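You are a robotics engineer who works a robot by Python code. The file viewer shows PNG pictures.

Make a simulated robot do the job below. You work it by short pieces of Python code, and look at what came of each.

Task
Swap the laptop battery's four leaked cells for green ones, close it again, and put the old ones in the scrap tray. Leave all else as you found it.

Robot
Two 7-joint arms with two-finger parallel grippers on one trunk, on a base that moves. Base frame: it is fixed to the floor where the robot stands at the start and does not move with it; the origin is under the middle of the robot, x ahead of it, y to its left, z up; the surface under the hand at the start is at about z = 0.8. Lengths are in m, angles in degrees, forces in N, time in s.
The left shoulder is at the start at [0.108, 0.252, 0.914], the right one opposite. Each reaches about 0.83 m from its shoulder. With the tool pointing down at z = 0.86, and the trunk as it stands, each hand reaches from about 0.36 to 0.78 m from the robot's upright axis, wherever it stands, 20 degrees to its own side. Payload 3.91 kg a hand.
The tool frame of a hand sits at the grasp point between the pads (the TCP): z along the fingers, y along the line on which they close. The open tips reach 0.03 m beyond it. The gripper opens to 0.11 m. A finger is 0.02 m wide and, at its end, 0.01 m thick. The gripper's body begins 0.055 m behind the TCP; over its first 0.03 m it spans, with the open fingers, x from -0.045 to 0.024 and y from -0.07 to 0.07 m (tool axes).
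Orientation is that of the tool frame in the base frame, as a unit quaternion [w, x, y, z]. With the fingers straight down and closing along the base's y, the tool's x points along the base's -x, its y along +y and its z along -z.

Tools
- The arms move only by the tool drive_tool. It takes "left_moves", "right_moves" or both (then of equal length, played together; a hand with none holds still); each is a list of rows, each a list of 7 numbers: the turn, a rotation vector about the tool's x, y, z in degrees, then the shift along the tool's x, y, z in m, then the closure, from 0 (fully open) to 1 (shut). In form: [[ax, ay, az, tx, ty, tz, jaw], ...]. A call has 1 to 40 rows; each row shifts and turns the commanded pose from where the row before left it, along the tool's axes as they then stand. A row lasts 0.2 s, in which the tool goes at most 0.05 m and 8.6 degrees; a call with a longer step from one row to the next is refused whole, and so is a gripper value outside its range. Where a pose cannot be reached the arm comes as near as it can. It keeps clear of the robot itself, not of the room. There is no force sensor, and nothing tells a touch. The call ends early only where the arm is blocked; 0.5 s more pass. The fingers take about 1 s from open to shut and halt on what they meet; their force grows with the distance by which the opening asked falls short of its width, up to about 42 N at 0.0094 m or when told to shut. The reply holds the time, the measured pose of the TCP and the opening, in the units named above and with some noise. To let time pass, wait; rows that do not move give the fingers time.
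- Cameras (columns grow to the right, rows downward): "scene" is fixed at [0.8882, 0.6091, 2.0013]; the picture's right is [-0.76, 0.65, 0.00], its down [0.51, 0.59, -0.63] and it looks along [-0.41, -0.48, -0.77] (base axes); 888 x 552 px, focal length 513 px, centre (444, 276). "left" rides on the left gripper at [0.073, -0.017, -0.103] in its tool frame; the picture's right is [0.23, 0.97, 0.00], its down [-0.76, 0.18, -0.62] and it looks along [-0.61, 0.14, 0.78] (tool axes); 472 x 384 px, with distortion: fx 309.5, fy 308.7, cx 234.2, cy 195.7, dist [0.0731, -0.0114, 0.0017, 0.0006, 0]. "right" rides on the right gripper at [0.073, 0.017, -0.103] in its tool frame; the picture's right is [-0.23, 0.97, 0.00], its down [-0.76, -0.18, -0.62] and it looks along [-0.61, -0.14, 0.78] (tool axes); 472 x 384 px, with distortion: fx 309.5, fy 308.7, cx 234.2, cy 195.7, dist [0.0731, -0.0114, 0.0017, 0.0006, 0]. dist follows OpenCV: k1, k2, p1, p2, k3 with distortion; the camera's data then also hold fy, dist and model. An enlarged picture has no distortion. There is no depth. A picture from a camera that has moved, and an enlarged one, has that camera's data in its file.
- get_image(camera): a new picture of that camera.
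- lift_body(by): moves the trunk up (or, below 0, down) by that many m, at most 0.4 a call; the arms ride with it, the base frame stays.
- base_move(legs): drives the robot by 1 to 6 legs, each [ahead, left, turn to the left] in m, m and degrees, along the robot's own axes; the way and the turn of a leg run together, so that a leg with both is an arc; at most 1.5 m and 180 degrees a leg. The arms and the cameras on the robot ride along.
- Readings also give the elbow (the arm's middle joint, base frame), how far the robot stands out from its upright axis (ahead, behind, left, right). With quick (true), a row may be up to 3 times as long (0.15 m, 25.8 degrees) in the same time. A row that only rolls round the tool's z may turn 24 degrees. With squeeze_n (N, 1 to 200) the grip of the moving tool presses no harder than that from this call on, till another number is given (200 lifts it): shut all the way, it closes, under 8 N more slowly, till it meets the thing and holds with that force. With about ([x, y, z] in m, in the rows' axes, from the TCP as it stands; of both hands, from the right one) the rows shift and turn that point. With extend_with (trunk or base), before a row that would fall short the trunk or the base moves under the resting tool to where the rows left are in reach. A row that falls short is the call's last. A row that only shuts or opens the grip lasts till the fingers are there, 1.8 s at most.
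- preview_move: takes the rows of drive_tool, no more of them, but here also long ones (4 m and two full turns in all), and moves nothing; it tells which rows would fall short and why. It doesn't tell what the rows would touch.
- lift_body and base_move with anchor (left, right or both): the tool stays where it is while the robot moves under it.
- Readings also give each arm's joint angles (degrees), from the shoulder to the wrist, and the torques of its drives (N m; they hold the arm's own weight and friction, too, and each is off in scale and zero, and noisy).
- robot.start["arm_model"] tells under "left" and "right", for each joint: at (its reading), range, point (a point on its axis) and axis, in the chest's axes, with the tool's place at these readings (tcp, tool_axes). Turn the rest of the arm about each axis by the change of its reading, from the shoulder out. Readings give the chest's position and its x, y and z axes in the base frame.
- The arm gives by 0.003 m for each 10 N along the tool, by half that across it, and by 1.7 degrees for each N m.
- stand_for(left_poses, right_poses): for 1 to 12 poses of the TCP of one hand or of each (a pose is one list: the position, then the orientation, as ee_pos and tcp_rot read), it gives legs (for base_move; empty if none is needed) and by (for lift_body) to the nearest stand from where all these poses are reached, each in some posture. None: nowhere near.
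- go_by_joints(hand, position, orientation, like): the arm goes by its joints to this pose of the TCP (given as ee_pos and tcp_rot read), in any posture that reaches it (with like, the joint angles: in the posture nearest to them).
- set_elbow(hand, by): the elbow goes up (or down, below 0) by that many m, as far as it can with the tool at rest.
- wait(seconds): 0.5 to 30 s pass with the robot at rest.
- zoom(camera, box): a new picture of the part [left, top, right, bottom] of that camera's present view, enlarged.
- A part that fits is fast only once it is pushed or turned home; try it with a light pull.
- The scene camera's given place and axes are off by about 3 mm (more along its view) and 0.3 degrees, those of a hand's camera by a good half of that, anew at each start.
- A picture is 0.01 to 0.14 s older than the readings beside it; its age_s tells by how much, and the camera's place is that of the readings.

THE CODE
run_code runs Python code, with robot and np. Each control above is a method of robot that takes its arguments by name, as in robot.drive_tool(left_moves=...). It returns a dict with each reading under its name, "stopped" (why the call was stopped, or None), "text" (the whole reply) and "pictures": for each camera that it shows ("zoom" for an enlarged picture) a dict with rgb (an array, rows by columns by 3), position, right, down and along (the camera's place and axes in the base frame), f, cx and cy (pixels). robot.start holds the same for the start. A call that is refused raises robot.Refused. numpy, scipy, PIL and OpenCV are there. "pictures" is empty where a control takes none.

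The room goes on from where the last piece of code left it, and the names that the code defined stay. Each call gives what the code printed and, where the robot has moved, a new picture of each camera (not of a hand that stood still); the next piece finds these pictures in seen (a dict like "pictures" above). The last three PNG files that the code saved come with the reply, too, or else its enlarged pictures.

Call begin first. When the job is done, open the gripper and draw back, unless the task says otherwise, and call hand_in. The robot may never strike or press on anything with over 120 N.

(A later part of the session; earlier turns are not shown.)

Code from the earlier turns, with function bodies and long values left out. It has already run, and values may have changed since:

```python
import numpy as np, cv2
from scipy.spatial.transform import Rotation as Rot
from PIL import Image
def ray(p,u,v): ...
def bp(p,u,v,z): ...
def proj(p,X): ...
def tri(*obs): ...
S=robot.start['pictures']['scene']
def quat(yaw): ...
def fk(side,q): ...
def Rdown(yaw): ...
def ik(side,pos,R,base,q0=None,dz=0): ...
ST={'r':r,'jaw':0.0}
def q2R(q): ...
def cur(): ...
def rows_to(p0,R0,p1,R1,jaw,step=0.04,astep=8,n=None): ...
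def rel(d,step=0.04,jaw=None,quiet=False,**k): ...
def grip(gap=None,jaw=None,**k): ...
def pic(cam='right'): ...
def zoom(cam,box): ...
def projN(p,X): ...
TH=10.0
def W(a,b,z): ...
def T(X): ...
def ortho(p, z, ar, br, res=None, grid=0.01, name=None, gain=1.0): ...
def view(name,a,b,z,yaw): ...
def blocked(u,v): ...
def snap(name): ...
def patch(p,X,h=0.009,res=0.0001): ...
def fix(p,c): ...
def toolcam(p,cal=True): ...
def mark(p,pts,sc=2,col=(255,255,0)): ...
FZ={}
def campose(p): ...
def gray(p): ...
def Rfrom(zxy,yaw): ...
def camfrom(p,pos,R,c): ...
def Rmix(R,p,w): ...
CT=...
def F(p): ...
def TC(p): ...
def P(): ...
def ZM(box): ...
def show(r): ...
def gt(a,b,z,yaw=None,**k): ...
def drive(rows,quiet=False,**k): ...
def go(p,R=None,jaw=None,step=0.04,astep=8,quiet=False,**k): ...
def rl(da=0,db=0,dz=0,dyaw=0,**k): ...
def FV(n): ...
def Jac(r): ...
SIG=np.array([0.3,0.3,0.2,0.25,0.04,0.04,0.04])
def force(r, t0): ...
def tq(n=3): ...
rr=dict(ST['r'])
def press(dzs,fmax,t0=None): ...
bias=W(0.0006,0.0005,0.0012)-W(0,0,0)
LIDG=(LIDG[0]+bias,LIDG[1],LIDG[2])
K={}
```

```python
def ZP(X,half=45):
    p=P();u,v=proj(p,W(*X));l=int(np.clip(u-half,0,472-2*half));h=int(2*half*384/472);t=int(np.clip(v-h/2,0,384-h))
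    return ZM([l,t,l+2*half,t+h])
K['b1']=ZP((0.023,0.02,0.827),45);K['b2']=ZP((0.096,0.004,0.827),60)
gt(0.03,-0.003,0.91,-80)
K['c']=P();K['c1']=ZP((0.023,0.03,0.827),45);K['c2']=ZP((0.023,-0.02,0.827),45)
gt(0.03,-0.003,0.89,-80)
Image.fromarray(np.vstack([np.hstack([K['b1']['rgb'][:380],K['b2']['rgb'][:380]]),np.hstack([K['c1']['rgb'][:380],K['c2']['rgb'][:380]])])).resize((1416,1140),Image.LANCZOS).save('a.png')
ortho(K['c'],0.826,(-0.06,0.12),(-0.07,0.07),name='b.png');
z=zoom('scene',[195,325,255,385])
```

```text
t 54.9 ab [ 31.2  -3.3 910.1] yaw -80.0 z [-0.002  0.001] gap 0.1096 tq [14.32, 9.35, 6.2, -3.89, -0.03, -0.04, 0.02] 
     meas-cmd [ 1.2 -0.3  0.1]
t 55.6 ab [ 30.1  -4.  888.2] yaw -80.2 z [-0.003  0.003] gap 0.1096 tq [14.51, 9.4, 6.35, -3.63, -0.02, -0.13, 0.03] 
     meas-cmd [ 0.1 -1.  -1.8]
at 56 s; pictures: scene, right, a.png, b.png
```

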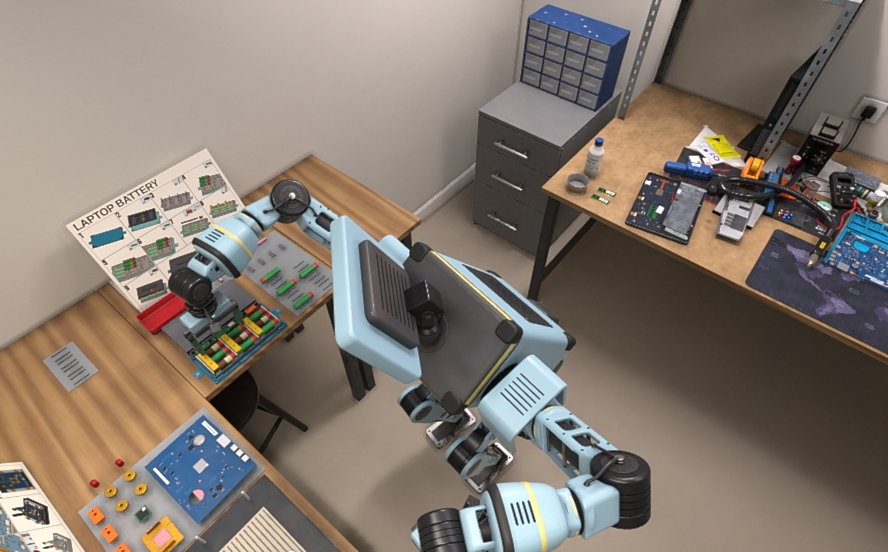

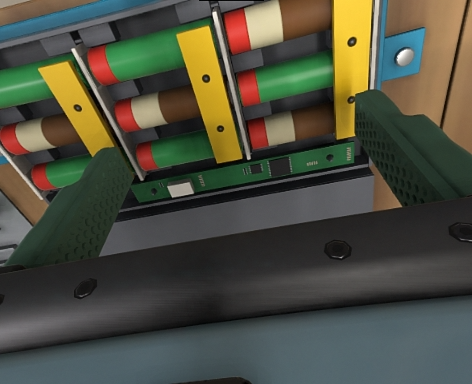

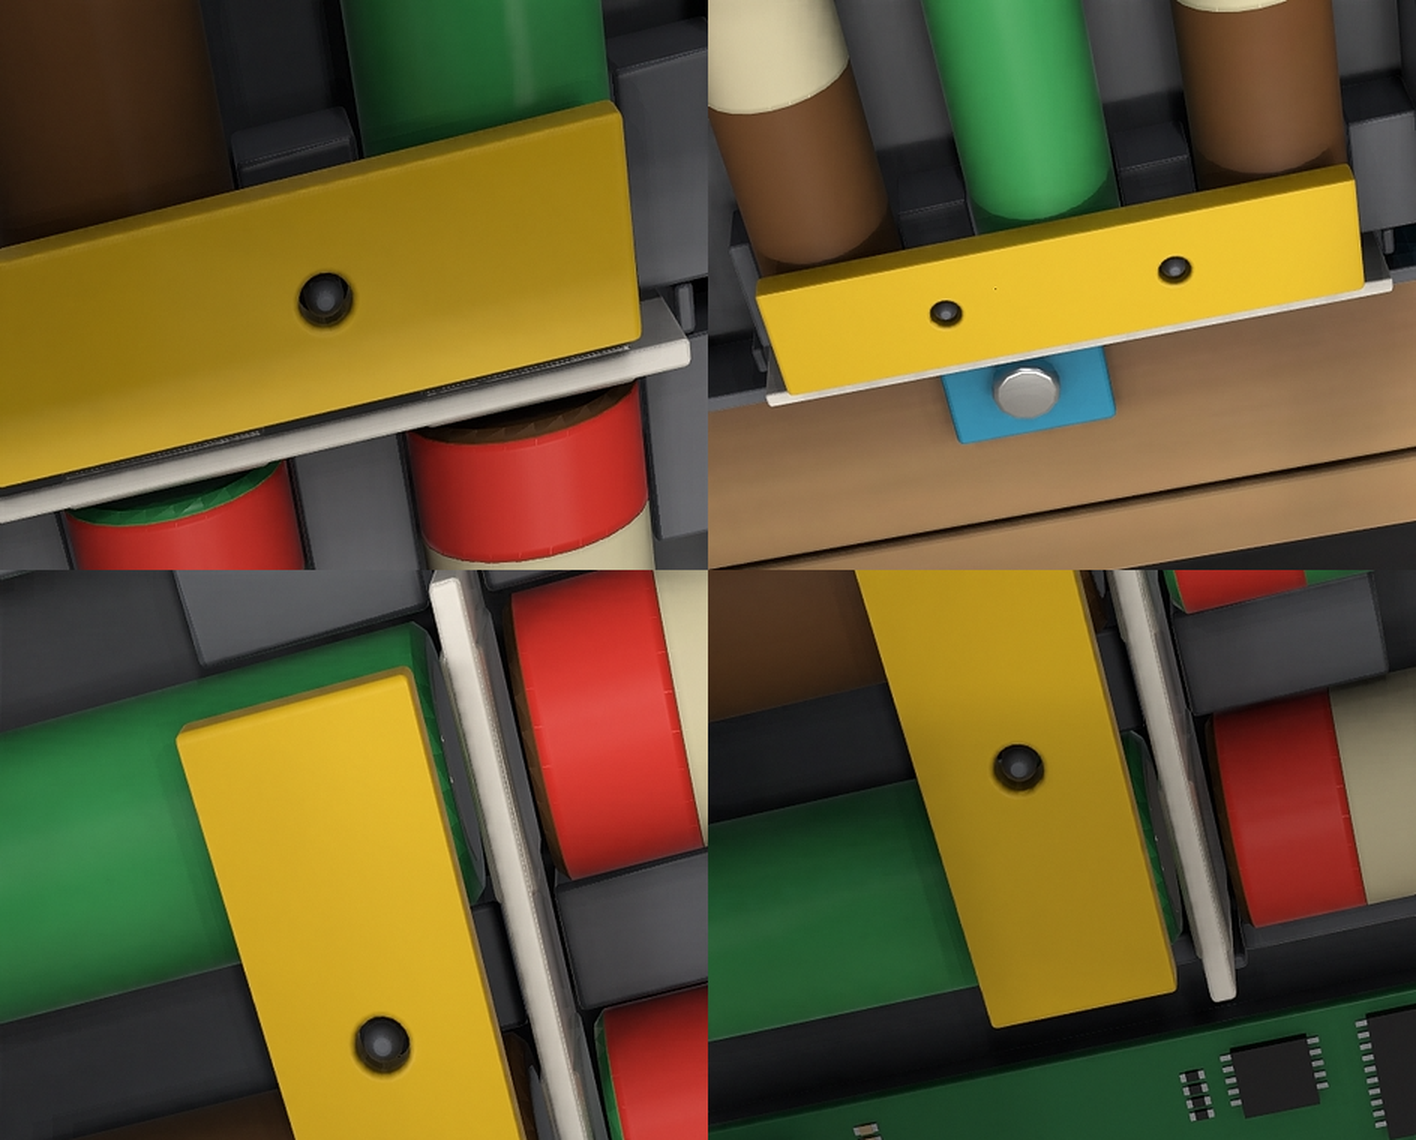

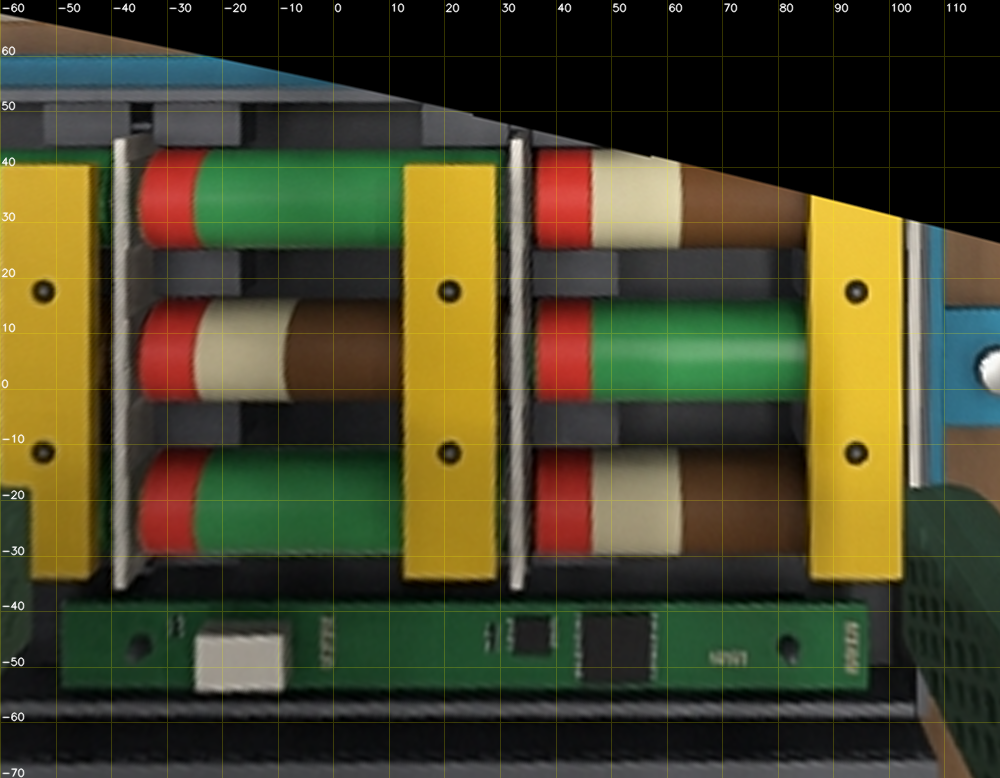

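```python
def tro(z,*obs):
    L=[(p,*proj(p,W(a/1000,b/1000,z))) for p,a,b in obs];X,e=tri(*L);return np.round(T(X)*1000,1),e
a,b,c=K['a'],K['b'],K['c']
print('hole f',tro(0.826,(a,25.8,20),(b,23.2,17.7),(c,20.8,17.6)))
print('hole b',tro(0.826,(a,25.9,-9),(b,23.2,-11.4),(c,20.9,-11.6)))
print('hole1 f',tro(0.826,(a,-46.7,20),(c,-52.2,17.6)))
print('hole3 f',tro(0.826,(b,96.5,17.8),(c,94.1,17.5)))
print('plate',tro(0.826,(a,33.5,-34.5),(b,33.3,-37),(c,33,-36)))
print('plate f',tro(0.826,(a,33.5,46),(b,33.3,43.8),(c,33,45)))
print('saddle',tro(0.826,(a,-24.6,23.8),(c,-16.8,25)),tro(0.826,(b,47.7,21.2),(c,51.2,25)))
print('white',tro(0.826,(a,-11.3,-53.5),(b,-10,-56.3),(c,-8.8,-54.3)))
print('pcb',tro(0.826,(b,93,-42),(c,96.3,-38.2)))
print('cream top',tro(0.826,(a,-7.7,6),(b,-8.3,3.6),(c,-8.8,5)))
for k in 'abc': print(T(K[k]['position']))
print(T(cur()[0]))
K['d']=P()
ortho(K['d'],0.83,(-0.06,0.12),(-0.07,0.07),name='b.png');
```

```text
hole f (array([ 21.6,  18.8, 830.8]), [0.0011, 0.0012, 0.0001])
hole b (array([ 21.6,  -9.6, 831. ]), [0.0012, 0.0012, 0.0])
hole1 f (array([-49.3,  19.4, 831.5]), [0.0004, 0.0004])
hole3 f (array([ 93.4,  18.1, 829.8]), [0.0005, 0.0005])
plate (array([ 33. , -35.6, 826.8]), [0.0012, 0.0012, 0.0001])
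plate f (array([ 33.1,  44.9, 826.3]), [0.001, 0.0012, 0.0002])
saddle (array([-19.6,  23.7, 818.2]), [0.0005, 0.0005]) (array([ 51.7,  22.2, 816.2]), [0.0007, 0.0007])
white (array([ -9.6, -55.7, 823.8]), [0.0013, 0.0013, 0.0001])
pcb (array([ 99.2, -44.2, 816.4]), [0.0007, 0.0007])
cream top (array([ -8.5,   5. , 826.9]), [0.0011, 0.0013, 0.0003])
[-0.1399  0.0142  1.0129]
[-0.0378  0.0124  1.0133]
[0.0477 0.0664 1.0135]
[ 0.0301 -0.004   0.8882]
at 56 s; pictures: b.png
```

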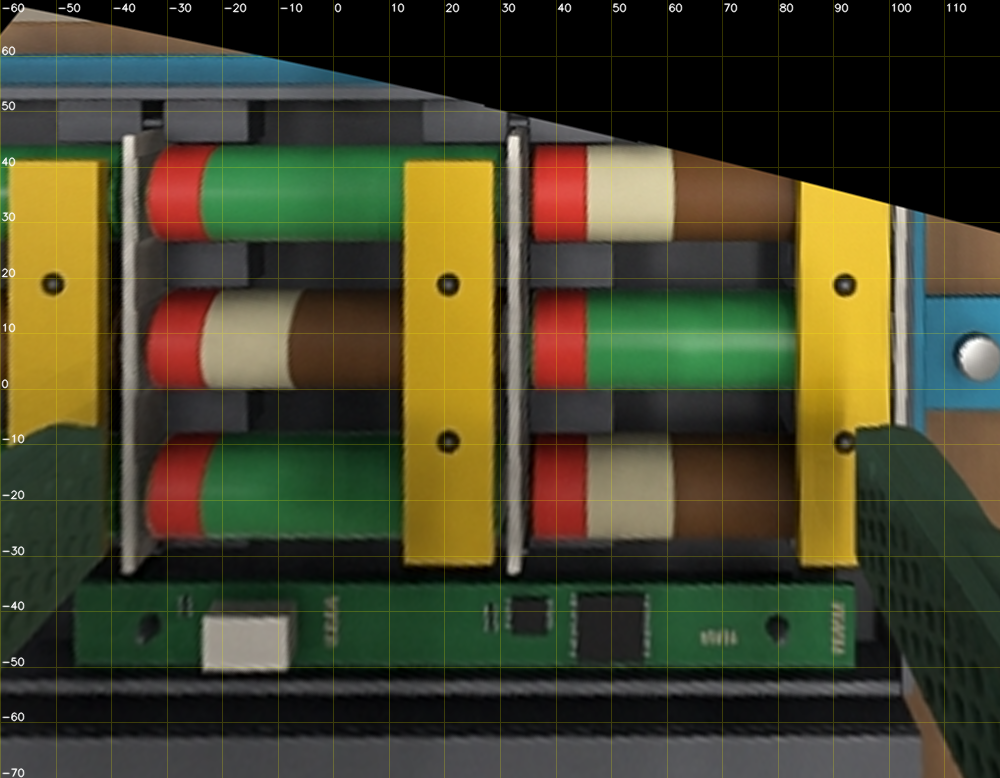

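```python
p,g=FZ['c'];q=TC(p)
yy=np.arange(0.005,0.032,0.00005);zz=np.arange(0.0,0.034,0.00005);Y,Zz=np.meshgrid(yy,zz)
u,v=projN(q,np.stack([np.full_like(Y,0.0097),Y,Zz],-1));im=cv2.remap(p['rgb'],u.astype('f4'),v.astype('f4'),cv2.INTER_CUBIC)
for k in range(-2,20,2):
    x=int((g/2+k/1000-0.005)/0.00005);cv2.line(im,(x,0),(x,700),(255,255,0),1);cv2.putText(im,str(k),(x+1,12),0,0.4,(255,255,255))
for k in range(0,34,2):
    y=int(k/1000/0.00005);cv2.line(im,(0,y),(20,y),(255,255,0),1);cv2.putText(im,str(k),(22,y+4),0,0.4,(255,255,255))
Image.fromarray(im).save('a.png')
ims=[ortho(FV(n),0.807,(-0.28,-0.11),(-0.28,-0.10),res=0.00035) for n in ('C2','D2','D5')]
Image.fromarray(np.hstack(ims)).save('b.png')
# card lean
for (u0,v0),(u1,v1) in (((135,305),(66,225)),((260,232),(207,149))):
    b0=T(bp(S,u0,v0,0.8));print('card foot',b0,[np.round(T(bp(S,u1,v1,z)),3) for z in (1.0,1.05,1.1)])
gt(-0.0515,0.0046,0.89,10,jaw=1-0.082/0.11)
gt(-0.0515,0.0046,0.868,10,step=0.01)
p=P();ortho(p,0.831,(-0.10,0.0),(-0.055,0.06),name='c.png',res=0.000125);
```

```text
card foot [ 0.1146 -0.3413  0.8   ] [array([ 0.108, -0.532,  1.   ]), array([ 0.114, -0.461,  1.05 ]), array([ 0.12 , -0.389,  1.1  ])]
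card foot [-0.2989 -0.2977  0.8   ] [array([-0.336, -0.522,  1.   ]), array([-0.308, -0.451,  1.05 ]), array([-0.279, -0.38 ,  1.1  ])]
t 58.3 ab [-52.4   6.1 889.7] yaw 10.0 z [ 0.006 -0.001] gap 0.0816 tq [10.15, 12.34, 7.26, -2.38, -0.03, -0.06, 0.03] 
     meas-cmd [-0.9  1.5 -0.3]
t 59.4 ab [-51.7   5.8 868.7] yaw 9.8 z [ 0.    -0.002] gap 0.0816 tq [10.77, 11.01, 7.06, -1.91, -0.11, -0.02, 0.01] 
     meas-cmd [-0.2  1.2  0.7]
at 59 s; pictures: scene, right, a.png, b.png, c.png
```

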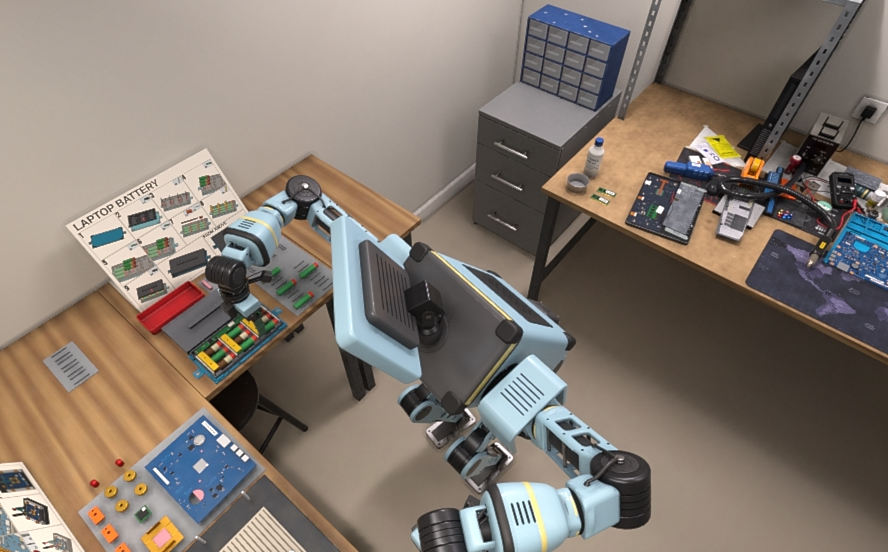

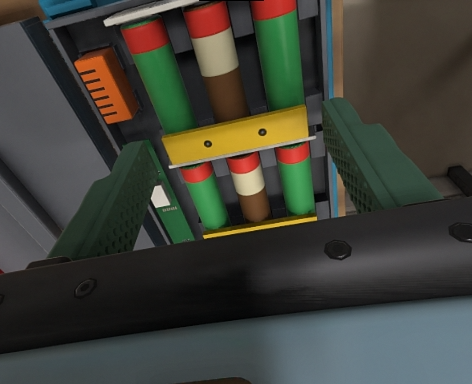

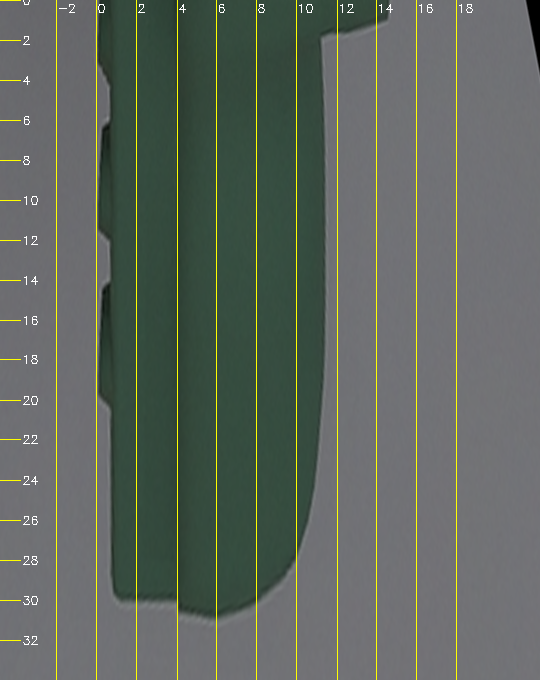

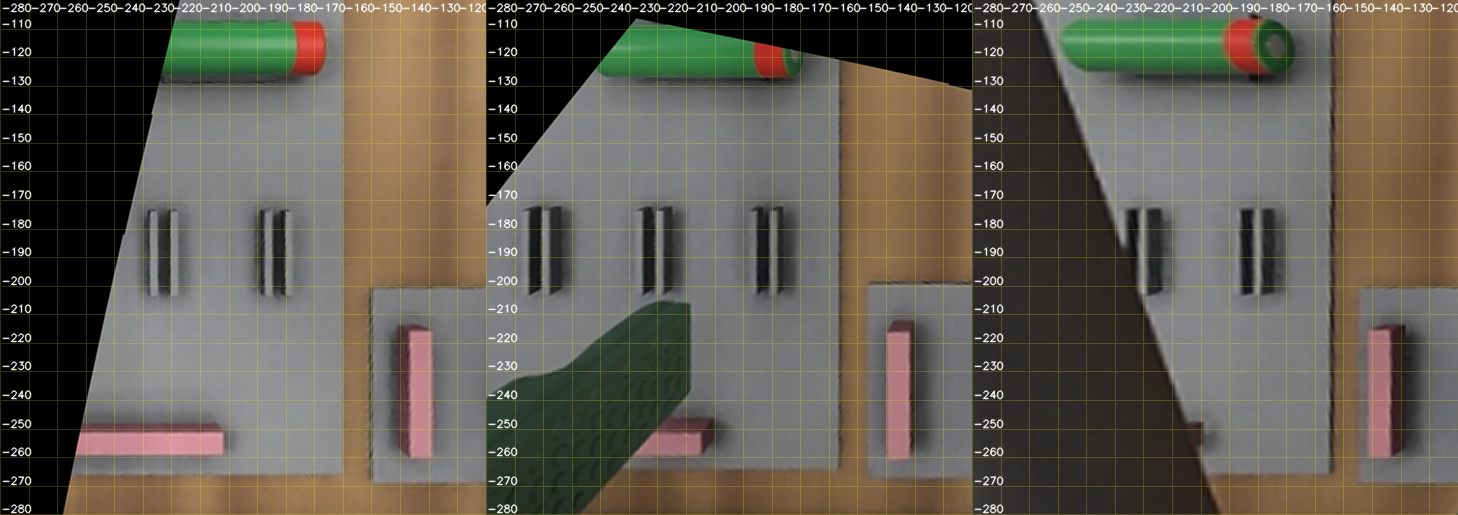

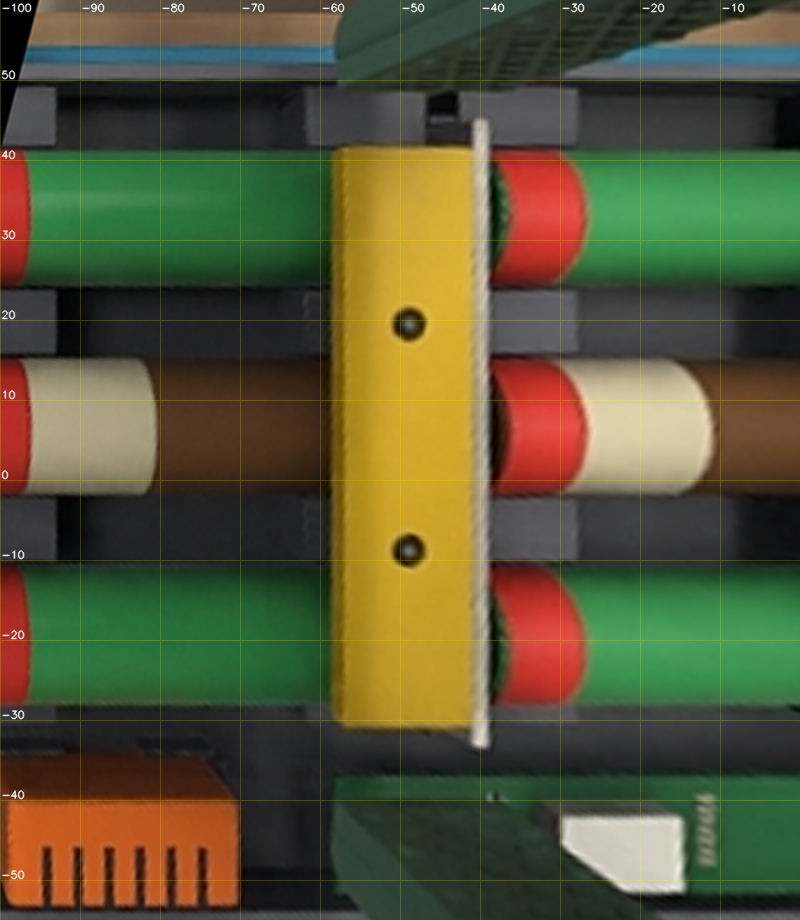

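```python
rl(db=-0.0004,dz=-0.007,step=0.004)
t0=press([-0.003,-0.002,-0.0015],3)
p=P();ortho(p,0.831,(-0.10,0.0),(-0.055,0.06),name='a.png',res=0.000125);
```

```text
t 60.1 ab [-51.3   3.4 861.1] yaw 9.8 z [0.002 0.   ] gap 0.0816 tq [10.13, 11.72, 7.1, -2.41, -0.03, -0.04, -0.03] 
     meas-cmd [ 0.2 -0.8  0.1]
cmd z 858.0 meas [-53.2   4.4 858.4] F [ 0.1 -0.3 -0.8] gap 0.0816
cmd z 856.0 meas [-50.2   4.4 857.8] F [ 0.4 -0.3 -1. ] gap 0.0816
cmd z 854.5 meas [-50.5   3.1 855. ] F [0.2 0.1 0.2] gap 0.0816
at 62 s; pictures: scene, right, a.png
```

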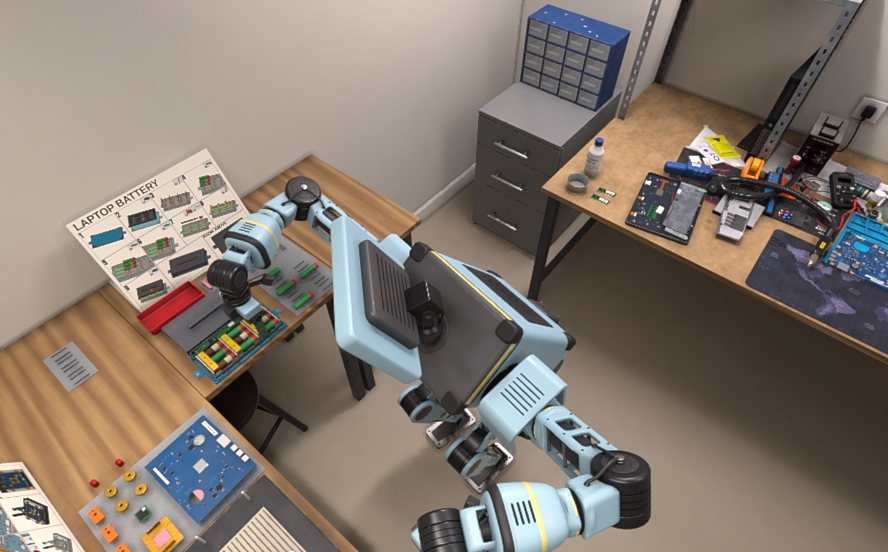

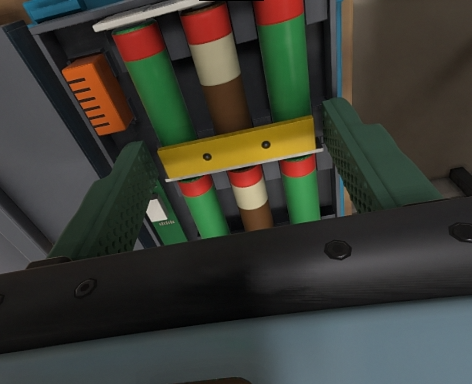

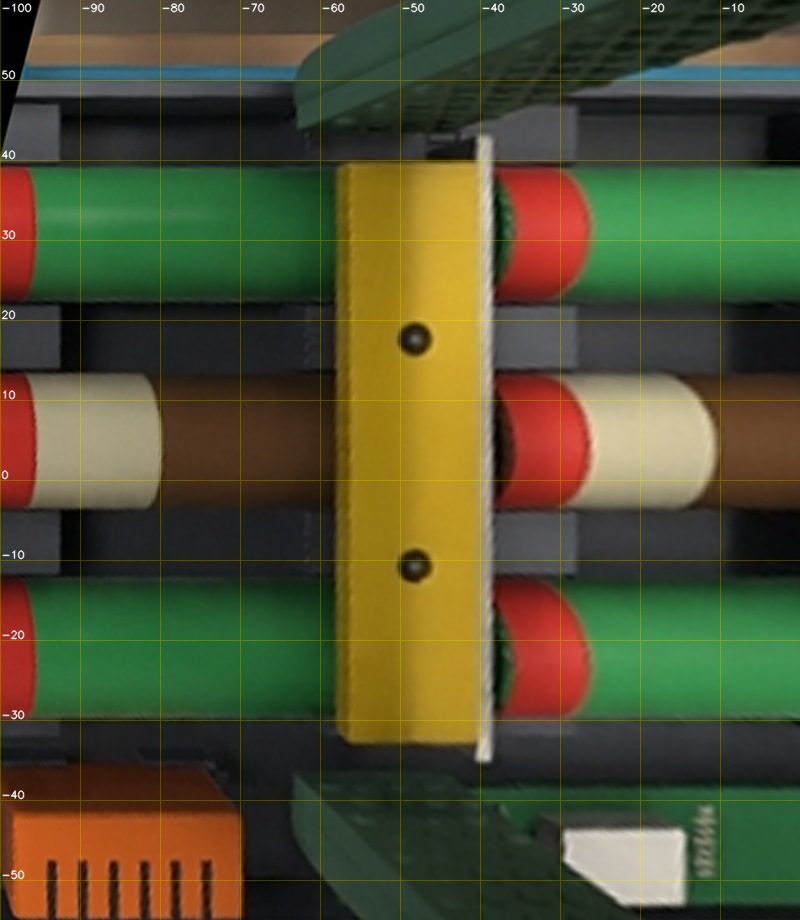

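```python
BAR={}
def pull(n=10,dz=0.0015,fmax=22,t0=None):
    if t0 is None: t0=tq()
    z0=cur()[0][2];seenF=False
    for i in range(n):
        r=rl(dz=dz,quiet=True);f=force(r,t0)
        print('cmd z %.1f'%(ST['cp'][2]*1000),'meas',np.round(T(cur()[0])*1000,1),'F',np.round(f,1),'gap',r['right_finger_gap'])
        if f[2]>fmax: print('HOLDS');return False
        if cur()[0][2]-z0>0.0045 and f[2]<3: return True
    return False
def inhand():
    return zoom('right',[130,70,350,249])
t0=tq()
grip(jaw=1.0,squeeze_n=25);print(force(ST['r'],t0))
BAR[1]=dict(cp=ST['cp'].copy(),cR=ST['cR'].copy(),meas=cur(),img=inhand())
print(pull(t0=t0))
z=inhand()
```

```text
t 63.6 ab [-50.6   3.4 855.1] yaw 9.8 z [0.002 0.   ] gap 0.0714 tq [10.67, 12.19, 7.06, -2.16, -0.11, -0.13, 0.04] 
     meas-cmd [ 0.9 -0.8  0.6]
[-0.2168 -0.4343 -0.1074]
cmd z 856.0 meas [-51.7   4.4 855. ] F [-0.5  0.3  1.2] gap 0.0714
cmd z 857.5 meas [-51.1   3.9 857.4] F [-0.5  0.   0.8] gap 0.0713
cmd z 859.0 meas [-52.3   4.5 859.6] F [ 0.   0.4 -0.4] gap 0.0713
True
at 65 s; pictures: scene, right, 200_zoom.png, 204_zoom.png
```

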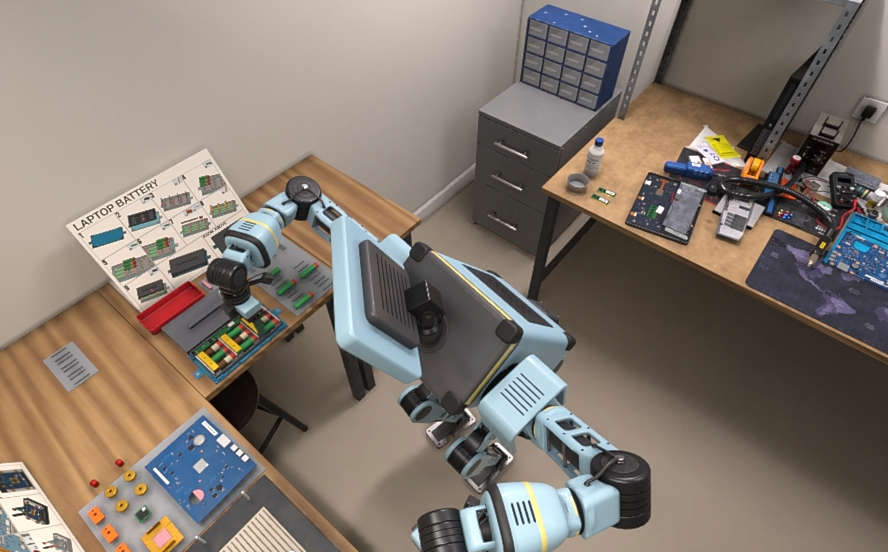

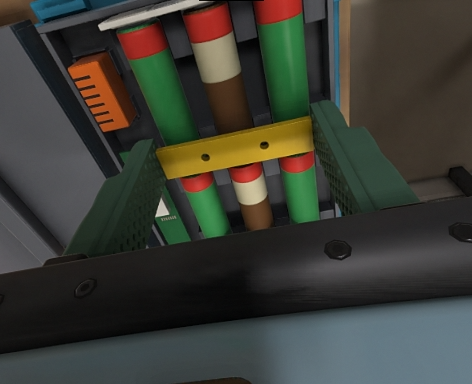

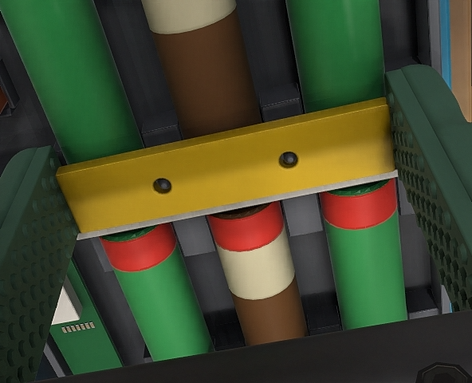

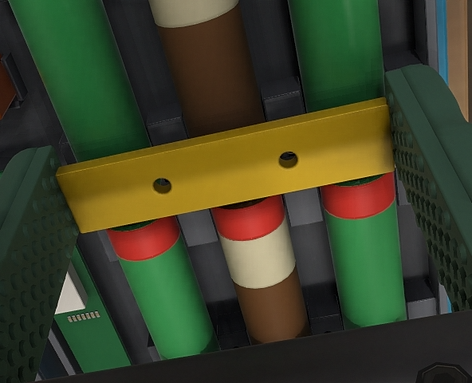

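```python
rl(dz=0.012,step=0.006)
BAR[1]['above']=(ST['cp'].copy(),P(),inhand())
rl(dz=0.025,step=0.02)
gt(-0.2638,-0.188,0.895,10,step=0.03)
gt(-0.2638,-0.188,0.85,10,step=0.015)
p=P();ortho(p,0.807,(-0.32,-0.17),(-0.26,-0.11),name='a.png',res=0.0002);
print(ST['r']['right_joint angles'])
```

```text
t 66.2 ab [-51.7   5.2 871.6] yaw 9.8 z [0.002 0.   ] gap 0.0713 tq [11.32, 12.62, 7.33, -2.33, 0.04, -0.13, 0.05] 
     meas-cmd [-0.2  1.   0.6]
t 67.0 ab [-51.2   5.4 896.5] yaw 9.8 z [0.002 0.   ] gap 0.0713 tq [10.83, 12.31, 7.3, -2.3, 0.06, -0.12, 0.05] 
     meas-cmd [0.3 1.2 0.5]
t 70.4 ab [-264.  -188.3  895.5] yaw 10.2 z [-0.004 -0.   ] gap 0.0713 tq [1.29, 11.23, 7.81, -1.44, -0.14, -0.11, 0.06] 
     meas-cmd [-0.2 -0.3  0.5]
t 71.7 ab [-263.9 -187.7  851.9] yaw 10.1 z [-0.004 -0.   ] gap 0.0713 tq [1.45, 11.33, 7.6, -1.49, -0.06, 0.05, 0.06] 
     meas-cmd [-0.1  0.3  1.9]
[93.7, 121.4, -51.7, 101.0, 108.9, -92.2, -24.1]
at 72 s; pictures: scene, right, a.png
```

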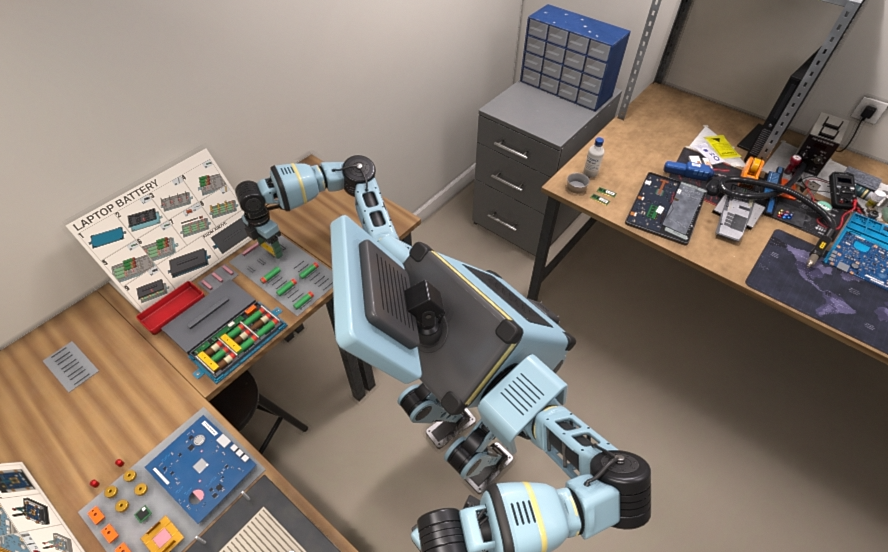

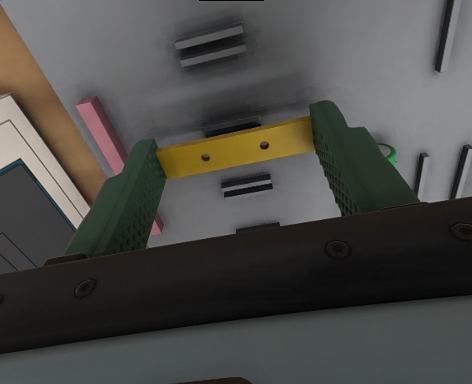

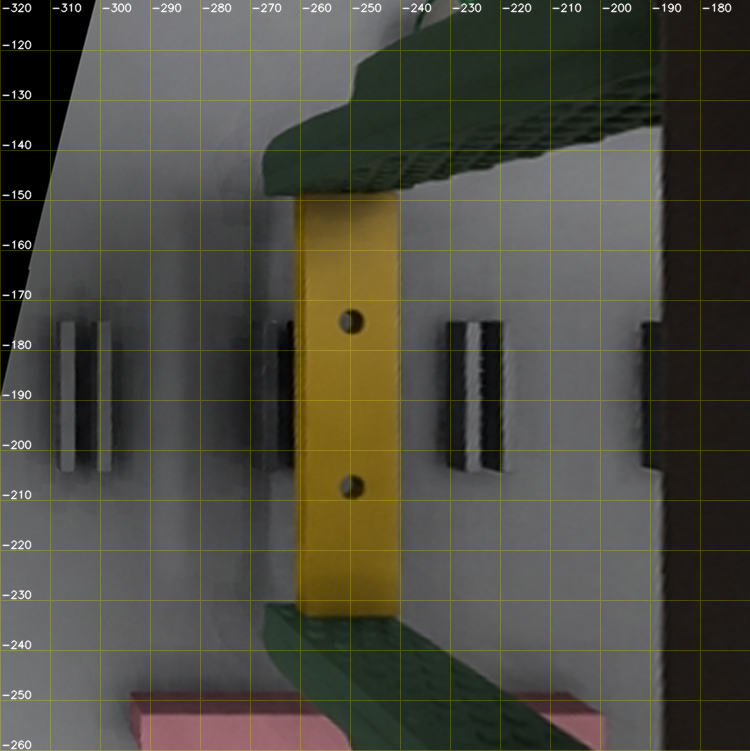

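```python
rl(da=-0.0012,db=-0.001,dz=-0.008,step=0.004)
t0=press([-0.002,-0.0015,-0.001,-0.001,-0.001,-0.001,-0.001,-0.001,-0.001],2.0)
z=inhand()
```

```text
t 72.8 ab [-264.4 -189.   842.8] yaw 10.2 z [-0.004 -0.   ] gap 0.0713 tq [2.13, 11.24, 7.53, -1.63, -0.06, 0.0, 0.01] 
     meas-cmd [0.6 0.  0.8]
cmd z 840.0 meas [-265.7 -189.4  840.2] F [ 0.1 -0.1 -0. ] gap 0.0713
cmd z 838.5 meas [-263.3 -187.1  837.7] F [ 0.  -0.5 -0.8] gap 0.0713
cmd z 837.5 meas [-264.3 -188.2  839.4] F [ 0.1 -0.2 -1.2] gap 0.0713
cmd z 836.5 meas [-265.6 -187.6  836.8] F [ 0.1 -0.5 -0.1] gap 0.0713
cmd z 835.5 meas [-265.6 -188.1  835.7] F [ 0.2 -0.1 -0.7] gap 0.0713
cmd z 834.5 meas [-264.7 -189.   834.3] F [ 0.2 -0.4 -1.1] gap 0.0713
cmd z 833.5 meas [-265.4 -189.6  833.4] F [ 0.3 -0.5 -3.2] gap 0.0713
at 78 s; pictures: scene, right, 224_zoom.png
```

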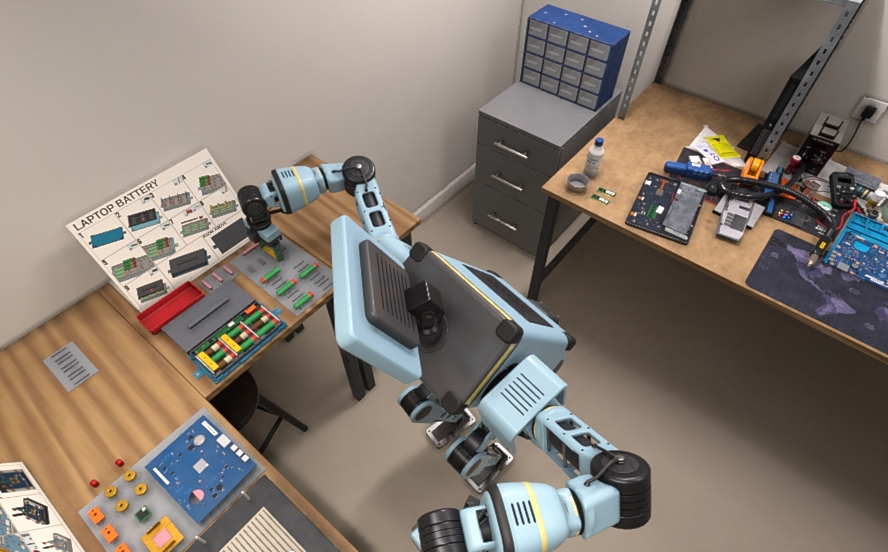

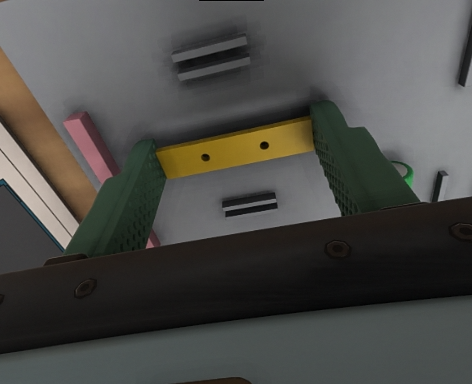

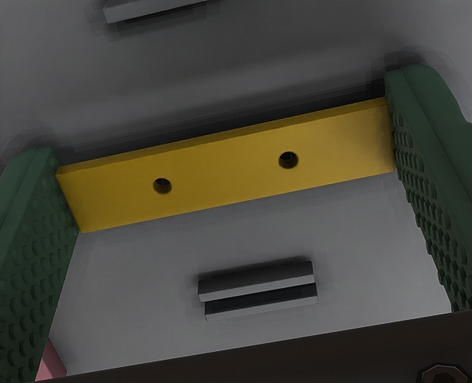

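```python
rl(dz=0.0006,quiet=True)
BAR[1]['park']=(ST['cp'].copy(),ST['cR'].copy())
grip(gap=0.081)
z1=inhand()
rl(dz=0.02,step=0.008)
z2=inhand()
rl(dz=0.04)
gt(0.0195,0.0044,0.89,10)
gt(0.0195,0.0044,0.868,10,step=0.01)
def yellow(p,z=0.831,ac=None,bc=None):
    # centre of the bar from its two holes, relative to the TCP reading
    t=T(cur()[0]);ac=t[0]+0.002 if ac is None else ac;bc=t[1] if bc is None else bc
    res=0.0001;im=ortho(p,z,(ac-0.006,ac+0.006),(bc-0.022,bc+0.022),res=res,grid=None).astype(float)
    y=(im[...,0]+im[...,1])/2-im[...,2];m=(y<0.5*np.median(y)).astype('u1')
    n,lab,st,ce=cv2.connectedComponentsWithStats(m);idx=[i for i in range(1,n) if 600<st[i,4]<2600 and abs(st[i,2]-st[i,3])<14]
    H=np.array([[ac-0.006+ce[i][0]*res,bc+0.022-ce[i][1]*res] for i in idx])
    if len(H)!=2: print('holes?',st);return None
    d=H[0]-H[1];print('holes',np.round(H*1000,1).tolist(),'rel',np.round((H.mean(0)-t[:2])*1000,2),'spacing %.2f'%(np.linalg.norm(d)*1000),'ang %.2f'%np.degrees(np.arctan2(-d[0],d[1])))
    return H.mean(0)-t[:2]
p=F(inhand());d=yellow(p)
ortho(P(),0.831,(-0.03,0.07),(-0.055,0.06),name='a.png',res=0.00016);
Image.fromarray(np.hstack([z1['rgb'],z2['rgb']])).save('b.png')
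```

```text
t 78.4 ab [-265.3 -189.5  833.3] yaw 10.2 z [-0.004 -0.002] gap 0.0816 tq [1.7, 10.95, 7.39, -1.96, -0.1, -0.06, 0.0] 
     meas-cmd [-0.3 -0.5 -0.8]
t 79.5 ab [-264.6 -187.2  855. ] yaw 10.2 z [-0.002 -0.002] gap 0.0816 tq [1.07, 11.28, 7.82, -1.81, 0.0, -0.17, 0.05] 
     meas-cmd [0.4 1.8 0.9]
t 80.3 ab [-265.5 -188.8  894.2] yaw 10.1 z [-0.002 -0.002] gap 0.0816 tq [1.25, 10.79, 7.17, -1.87, -0.07, -0.06, 0.03] 
     meas-cmd [-0.5  0.2  0.1]
t 83.3 ab [ 19.7   5.8 890.9] yaw 10.1 z [-0.002 -0.   ] gap 0.0816 tq [13.57, 9.2, 6.47, -3.27, -0.08, -0.01, 0.1] 
     meas-cmd [0.2 1.4 0.9]
t 84.4 ab [ 19.4   4.4 867.7] yaw 10.1 z [-0.004 -0.002] gap 0.0816 tq [13.7, 9.74, 6.4, -3.46, -0.08, -0.03, 0.05] 
     meas-cmd [-0.1  0.  -0.3]
holes [[20.8, 18.9], [20.8, -9.4]] rel [1.45 0.39] spacing 28.31 ang 0.02
at 84 s; pictures: scene, right, a.png, b.png
```

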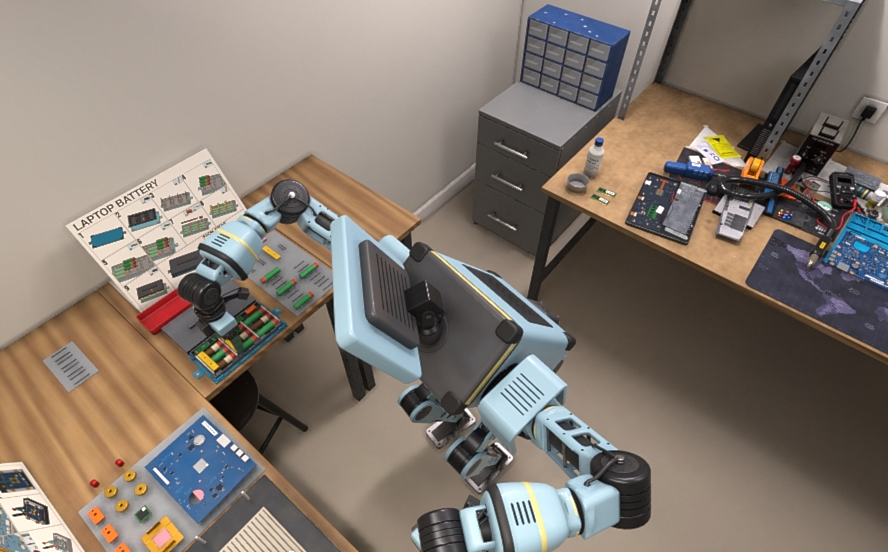

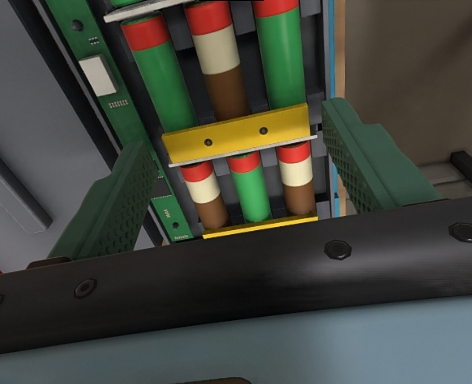

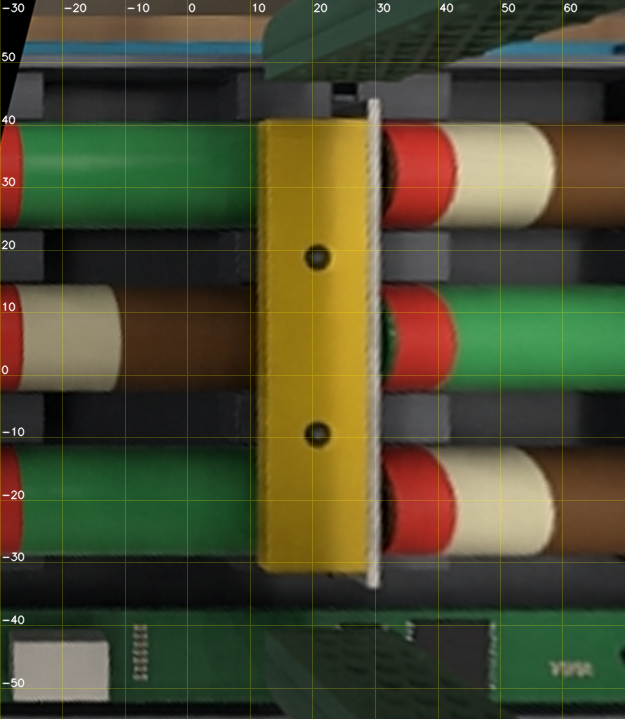

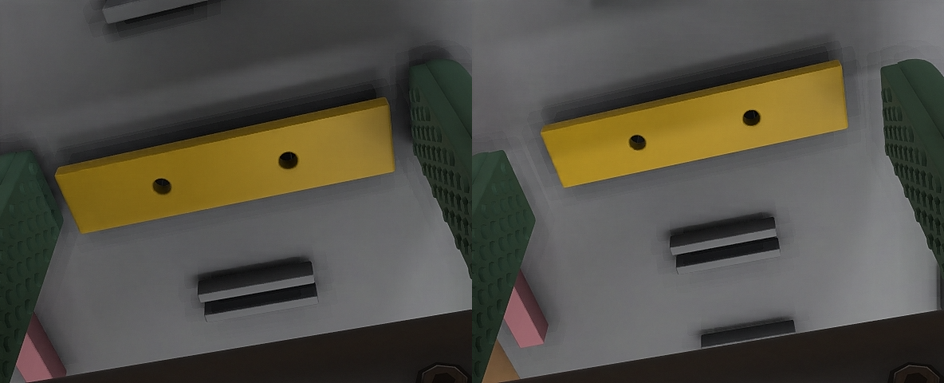

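```python
def est():
    p,R=cur();d=p-ST['cp']
    if np.linalg.norm(d)<0.003: p=ST['cp']+0.3*d+np.array([0,0,0.0002])
    return p,R
def F(p):
    if p.get('fixed'): return p
    pos,R=est();q=camfrom(p,pos,Rmix(R,p,0.5),CT);q['tcp']=T(pos);return q
def yellow(p,z=0.831,ac=None,bc=None):
    t=p['tcp'];ac=t[0]+0.002 if ac is None else ac;bc=t[1] if bc is None else bc
    res=0.0001;im=ortho(p,z,(ac-0.006,ac+0.006),(bc-0.022,bc+0.022),res=res,grid=None).astype(float)
    y=(im[...,0]+im[...,1])/2-im[...,2];m=(y<0.5*np.median(y)).astype('u1')
    n,lab,st,ce=cv2.connectedComponentsWithStats(m);idx=[i for i in range(1,n) if 600<st[i,4]<2600 and abs(st[i,2]-st[i,3])<14]
    H=np.array([[ac-0.006+ce[i][0]*res,bc+0.022-ce[i][1]*res] for i in idx])
    if len(H)!=2: print('holes?',st);return None
    d=H[0]-H[1];print('holes',np.round(H*1000,1).tolist(),'rel',np.round((H.mean(0)-t[:2])*1000,2),'spacing %.2f'%(np.linalg.norm(d)*1000),'ang %.2f'%np.degrees(np.arctan2(-d[0],d[1])))
    return H.mean(0)-t[:2]
def takebar(k):
    d=yellow(F(inhand()))
    rl(da=d[0]-0.0023,db=d[1],dz=-0.007,step=0.004)
    t0=press([-0.003,-0.002,-0.0015],3)
    assert abs(ST['cp'][2]-0.8545)<0.0003
    yellow(F(inhand()))
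    grip(jaw=1.0,squeeze_n=25);print(force(ST['r'],t0))
    BAR[k]=dict(cp=ST['cp'].copy(),cR=ST['cR'].copy(),meas=cur(),img=inhand())
    ok=pull(t0=t0);assert ok
    rl(dz=0.012,step=0.006)
    BAR[k]['above']=(ST['cp'].copy(),P(),inhand())
    rl(dz=0.025,step=0.02)
def parkbar(k,a):
    gt(a,-0.189,0.895,10,step=0.03)
    gt(a,-0.189,0.845,10,step=0.015)
    p=P();ortho(p,0.8065,(a-0.06,a+0.08),(-0.26,-0.11),name='a.png',res=0.0002);
takebar(2);parkbar(2,-0.2245)
```

```text
holes [[21.1, 18.9], [21.1, -9.5]] rel [1.66 0.34] spacing 28.39 ang 0.03
t 85.1 ab [ 19.5   5.1 860.8] yaw 10.1 z [-0.004 -0.002] gap 0.0816 tq [13.72, 9.09, 6.48, -3.05, -0.13, -0.04, 0.06] 
     meas-cmd [ 0.6  0.4 -0.2]
cmd z 858.0 meas [ 19.4   5.8 857.6] F [ 0.3 -0.1 -0.3] gap 0.0816
cmd z 856.0 meas [ 20.    4.6 856.1] F [ 0.1 -0.   0.2] gap 0.0816
cmd z 854.5 meas [ 18.8   4.2 853.9] F [ 0.4 -0.2 -0.4] gap 0.0816
holes [[20.9, 17.9], [20.8, -10.4]] rel [ 2.   -0.86] spacing 28.30 ang -0.08
t 88.2 ab [ 18.8   3.9 853.8] yaw 10.1 z [-0.004 -0.002] gap 0.0715 tq [13.89, 9.29, 6.37, -3.34, -0.01, -0.04, 0.07] 
     meas-cmd [-0.1 -0.8 -0.7]
[0.0155 0.2979 0.0952]
cmd z 856.0 meas [ 18.3   5.7 857.1] F [-0.5  0.4  1.2] gap 0.0714
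cmd z 857.5 meas [ 19.5   4.  857.6] F [-0.3  0.2  1.5] gap 0.0714
cmd z 859.0 meas [ 17.4   4.7 857.8] F [-0.4  0.4  1.4] gap 0.0714
cmd z 860.5 meas [ 19.8   4.6 860.1] F [-0.6  0.4  1. ] gap 0.0714
t 91.5 ab [ 19.    5.3 871.5] yaw 10.1 z [-0.004 -0.002] gap 0.0714 tq [14.23, 10.37, 6.41, -3.15, -0.06, -0.05, 0.1] 
     meas-cmd [ 0.1  0.5 -1. ]
t 92.3 ab [ 19.4   4.4 897.3] yaw 10.2 z [-0.004 -0.002] gap 0.0714 tq [13.54, 10.17, 6.41, -3.67, 0.03, -0.15, 0.01] 
     meas-cmd [ 0.5 -0.3 -0.2]
t 95.0 ab [-224.8 -187.6  894.7] yaw 10.1 z [-0.002 -0.   ] gap 0.0714 tq [3.13, 12.52, 7.67, -1.61, -0.15, -0.13, 0.1] 
     meas-cmd [-0.3  1.4 -0.3]
t 96.2 ab [-223.8 -188.3  846.4] yaw 10.1 z [-0.004 -0.002] gap 0.0714 tq [3.21, 13.02, 7.41, -1.33, -0.09, 0.02, 0.1] 
     meas-cmd [0.7 0.7 1.4]
at 96 s; pictures: scene, right, a.png
```

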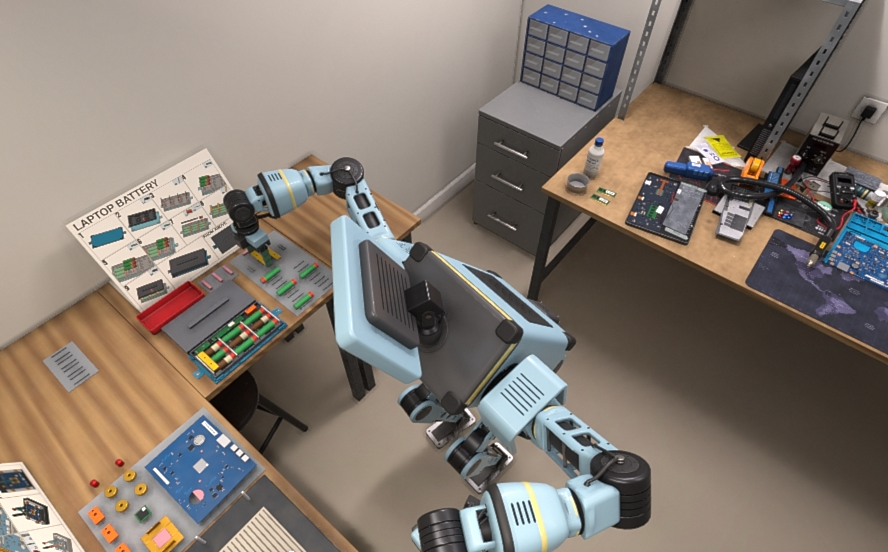

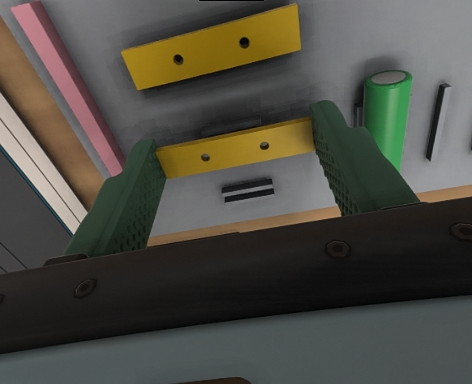

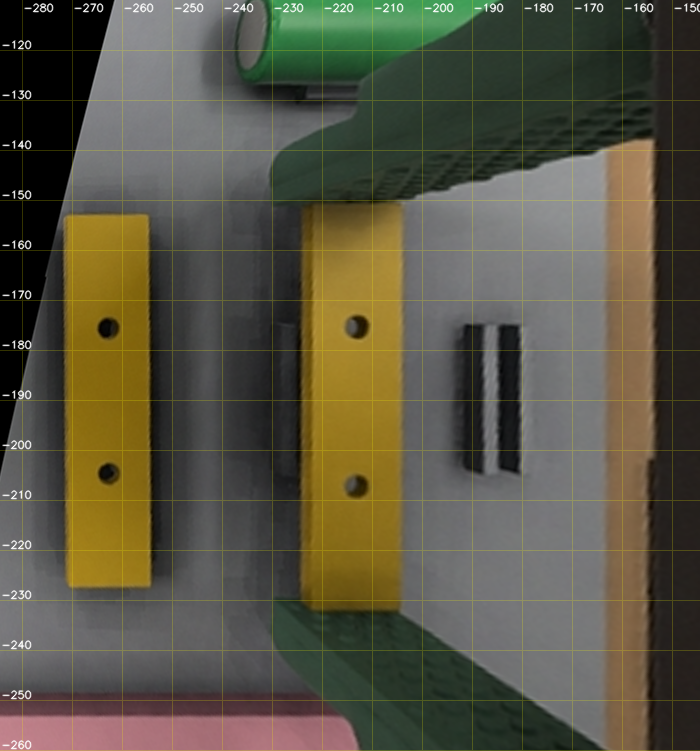

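```python
def setbar(k):
    rl(da=-0.0004,dz=0.838-ST['cp'][2],step=0.004)
    press([-0.002,-0.001,-0.001,-0.001,-0.001,-0.001],2.0)
    rl(dz=0.0006,quiet=True)
    BAR[k]['park']=(ST['cp'].copy(),ST['cR'].copy())
    grip(gap=0.081)
    rl(dz=0.02,step=0.008)
    z=inhand();rl(dz=0.04);return z
z2=setbar(2)
gt(0.0900,0.0040,0.89,10)
gt(0.0900,0.0040,0.868,10,step=0.01)
ortho(P(),0.831,(0.04,0.14),(-0.055,0.06),name='a.png',res=0.00016);
d=yellow(F(inhand()))
Image.fromarray(z2['rgb']).save('b.png')
```

```text
t 96.9 ab [-225.4 -189.3  838.7] yaw 10.1 z [-0.002 -0.002] gap 0.0714 tq [3.78, 12.91, 7.83, -1.14, -0.15, 0.02, 0.05] 
     meas-cmd [-0.5 -0.3  0.7]
cmd z 836.0 meas [-225.  -188.1  836.7] F [ 0.2 -0.3 -1.1] gap 0.0714
cmd z 835.0 meas [-225.4 -188.3  834.7] F [-0.1 -0.2 -0.3] gap 0.0714
cmd z 834.0 meas [-225.6 -188.1  834.5] F [ 0.1 -0.2 -0.8] gap 0.0714
cmd z 833.0 meas [-224.2 -188.2  834. ] F [-0.2  0.3 -1.5] gap 0.0714
cmd z 832.0 meas [-223.7 -187.8  834. ] F [ 0.6  0.5 -4.6] gap 0.0714
t 101.5 ab [-223.5 -188.8  833.1] yaw 10.1 z [-0.001 -0.006] gap 0.0815 tq [3.97, 12.44, 7.56, -2.08, -0.01, -0.13, 0.03] 
     meas-cmd [1.4 0.2 0.5]
t 102.4 ab [-223.1 -187.8  852.2] yaw 10.1 z [-0.001 -0.006] gap 0.0815 tq [2.7, 13.27, 7.81, -1.98, 0.05, -0.14, 0.02] 
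     meas-cmd [ 1.8  1.2 -0.4]
t 103.2 ab [-223.4 -187.6  893. ] yaw 10.1 z [-0.001 -0.006] gap 0.0815 tq [3.37, 13.03, 7.1, -1.6, -0.08, -0.06, 0.05] 
     meas-cmd [1.5 1.4 0.4]
t 105.8 ab [ 91.4   4.6 887.7] yaw 9.9 z [-0.002 -0.   ] gap 0.0815 tq [17.38, 6.64, 5.81, -3.15, -0.14, 0.01, 0.06] 
     meas-cmd [ 1.4  0.6 -2.3]
t 106.8 ab [ 90.9   5.2 866.8] yaw 10.0 z [-0.002 -0.   ] gap 0.0815 tq [16.85, 6.2, 5.97, -3.37, -0.14, 0.04, 0.08] 
     meas-cmd [ 0.9  1.2 -1.2]
holes [[92.0, 17.6], [91.9, -10.8]] rel [ 1.7  -0.96] spacing 28.40 ang -0.11
at 107 s; pictures: scene, right, a.png, b.png
```

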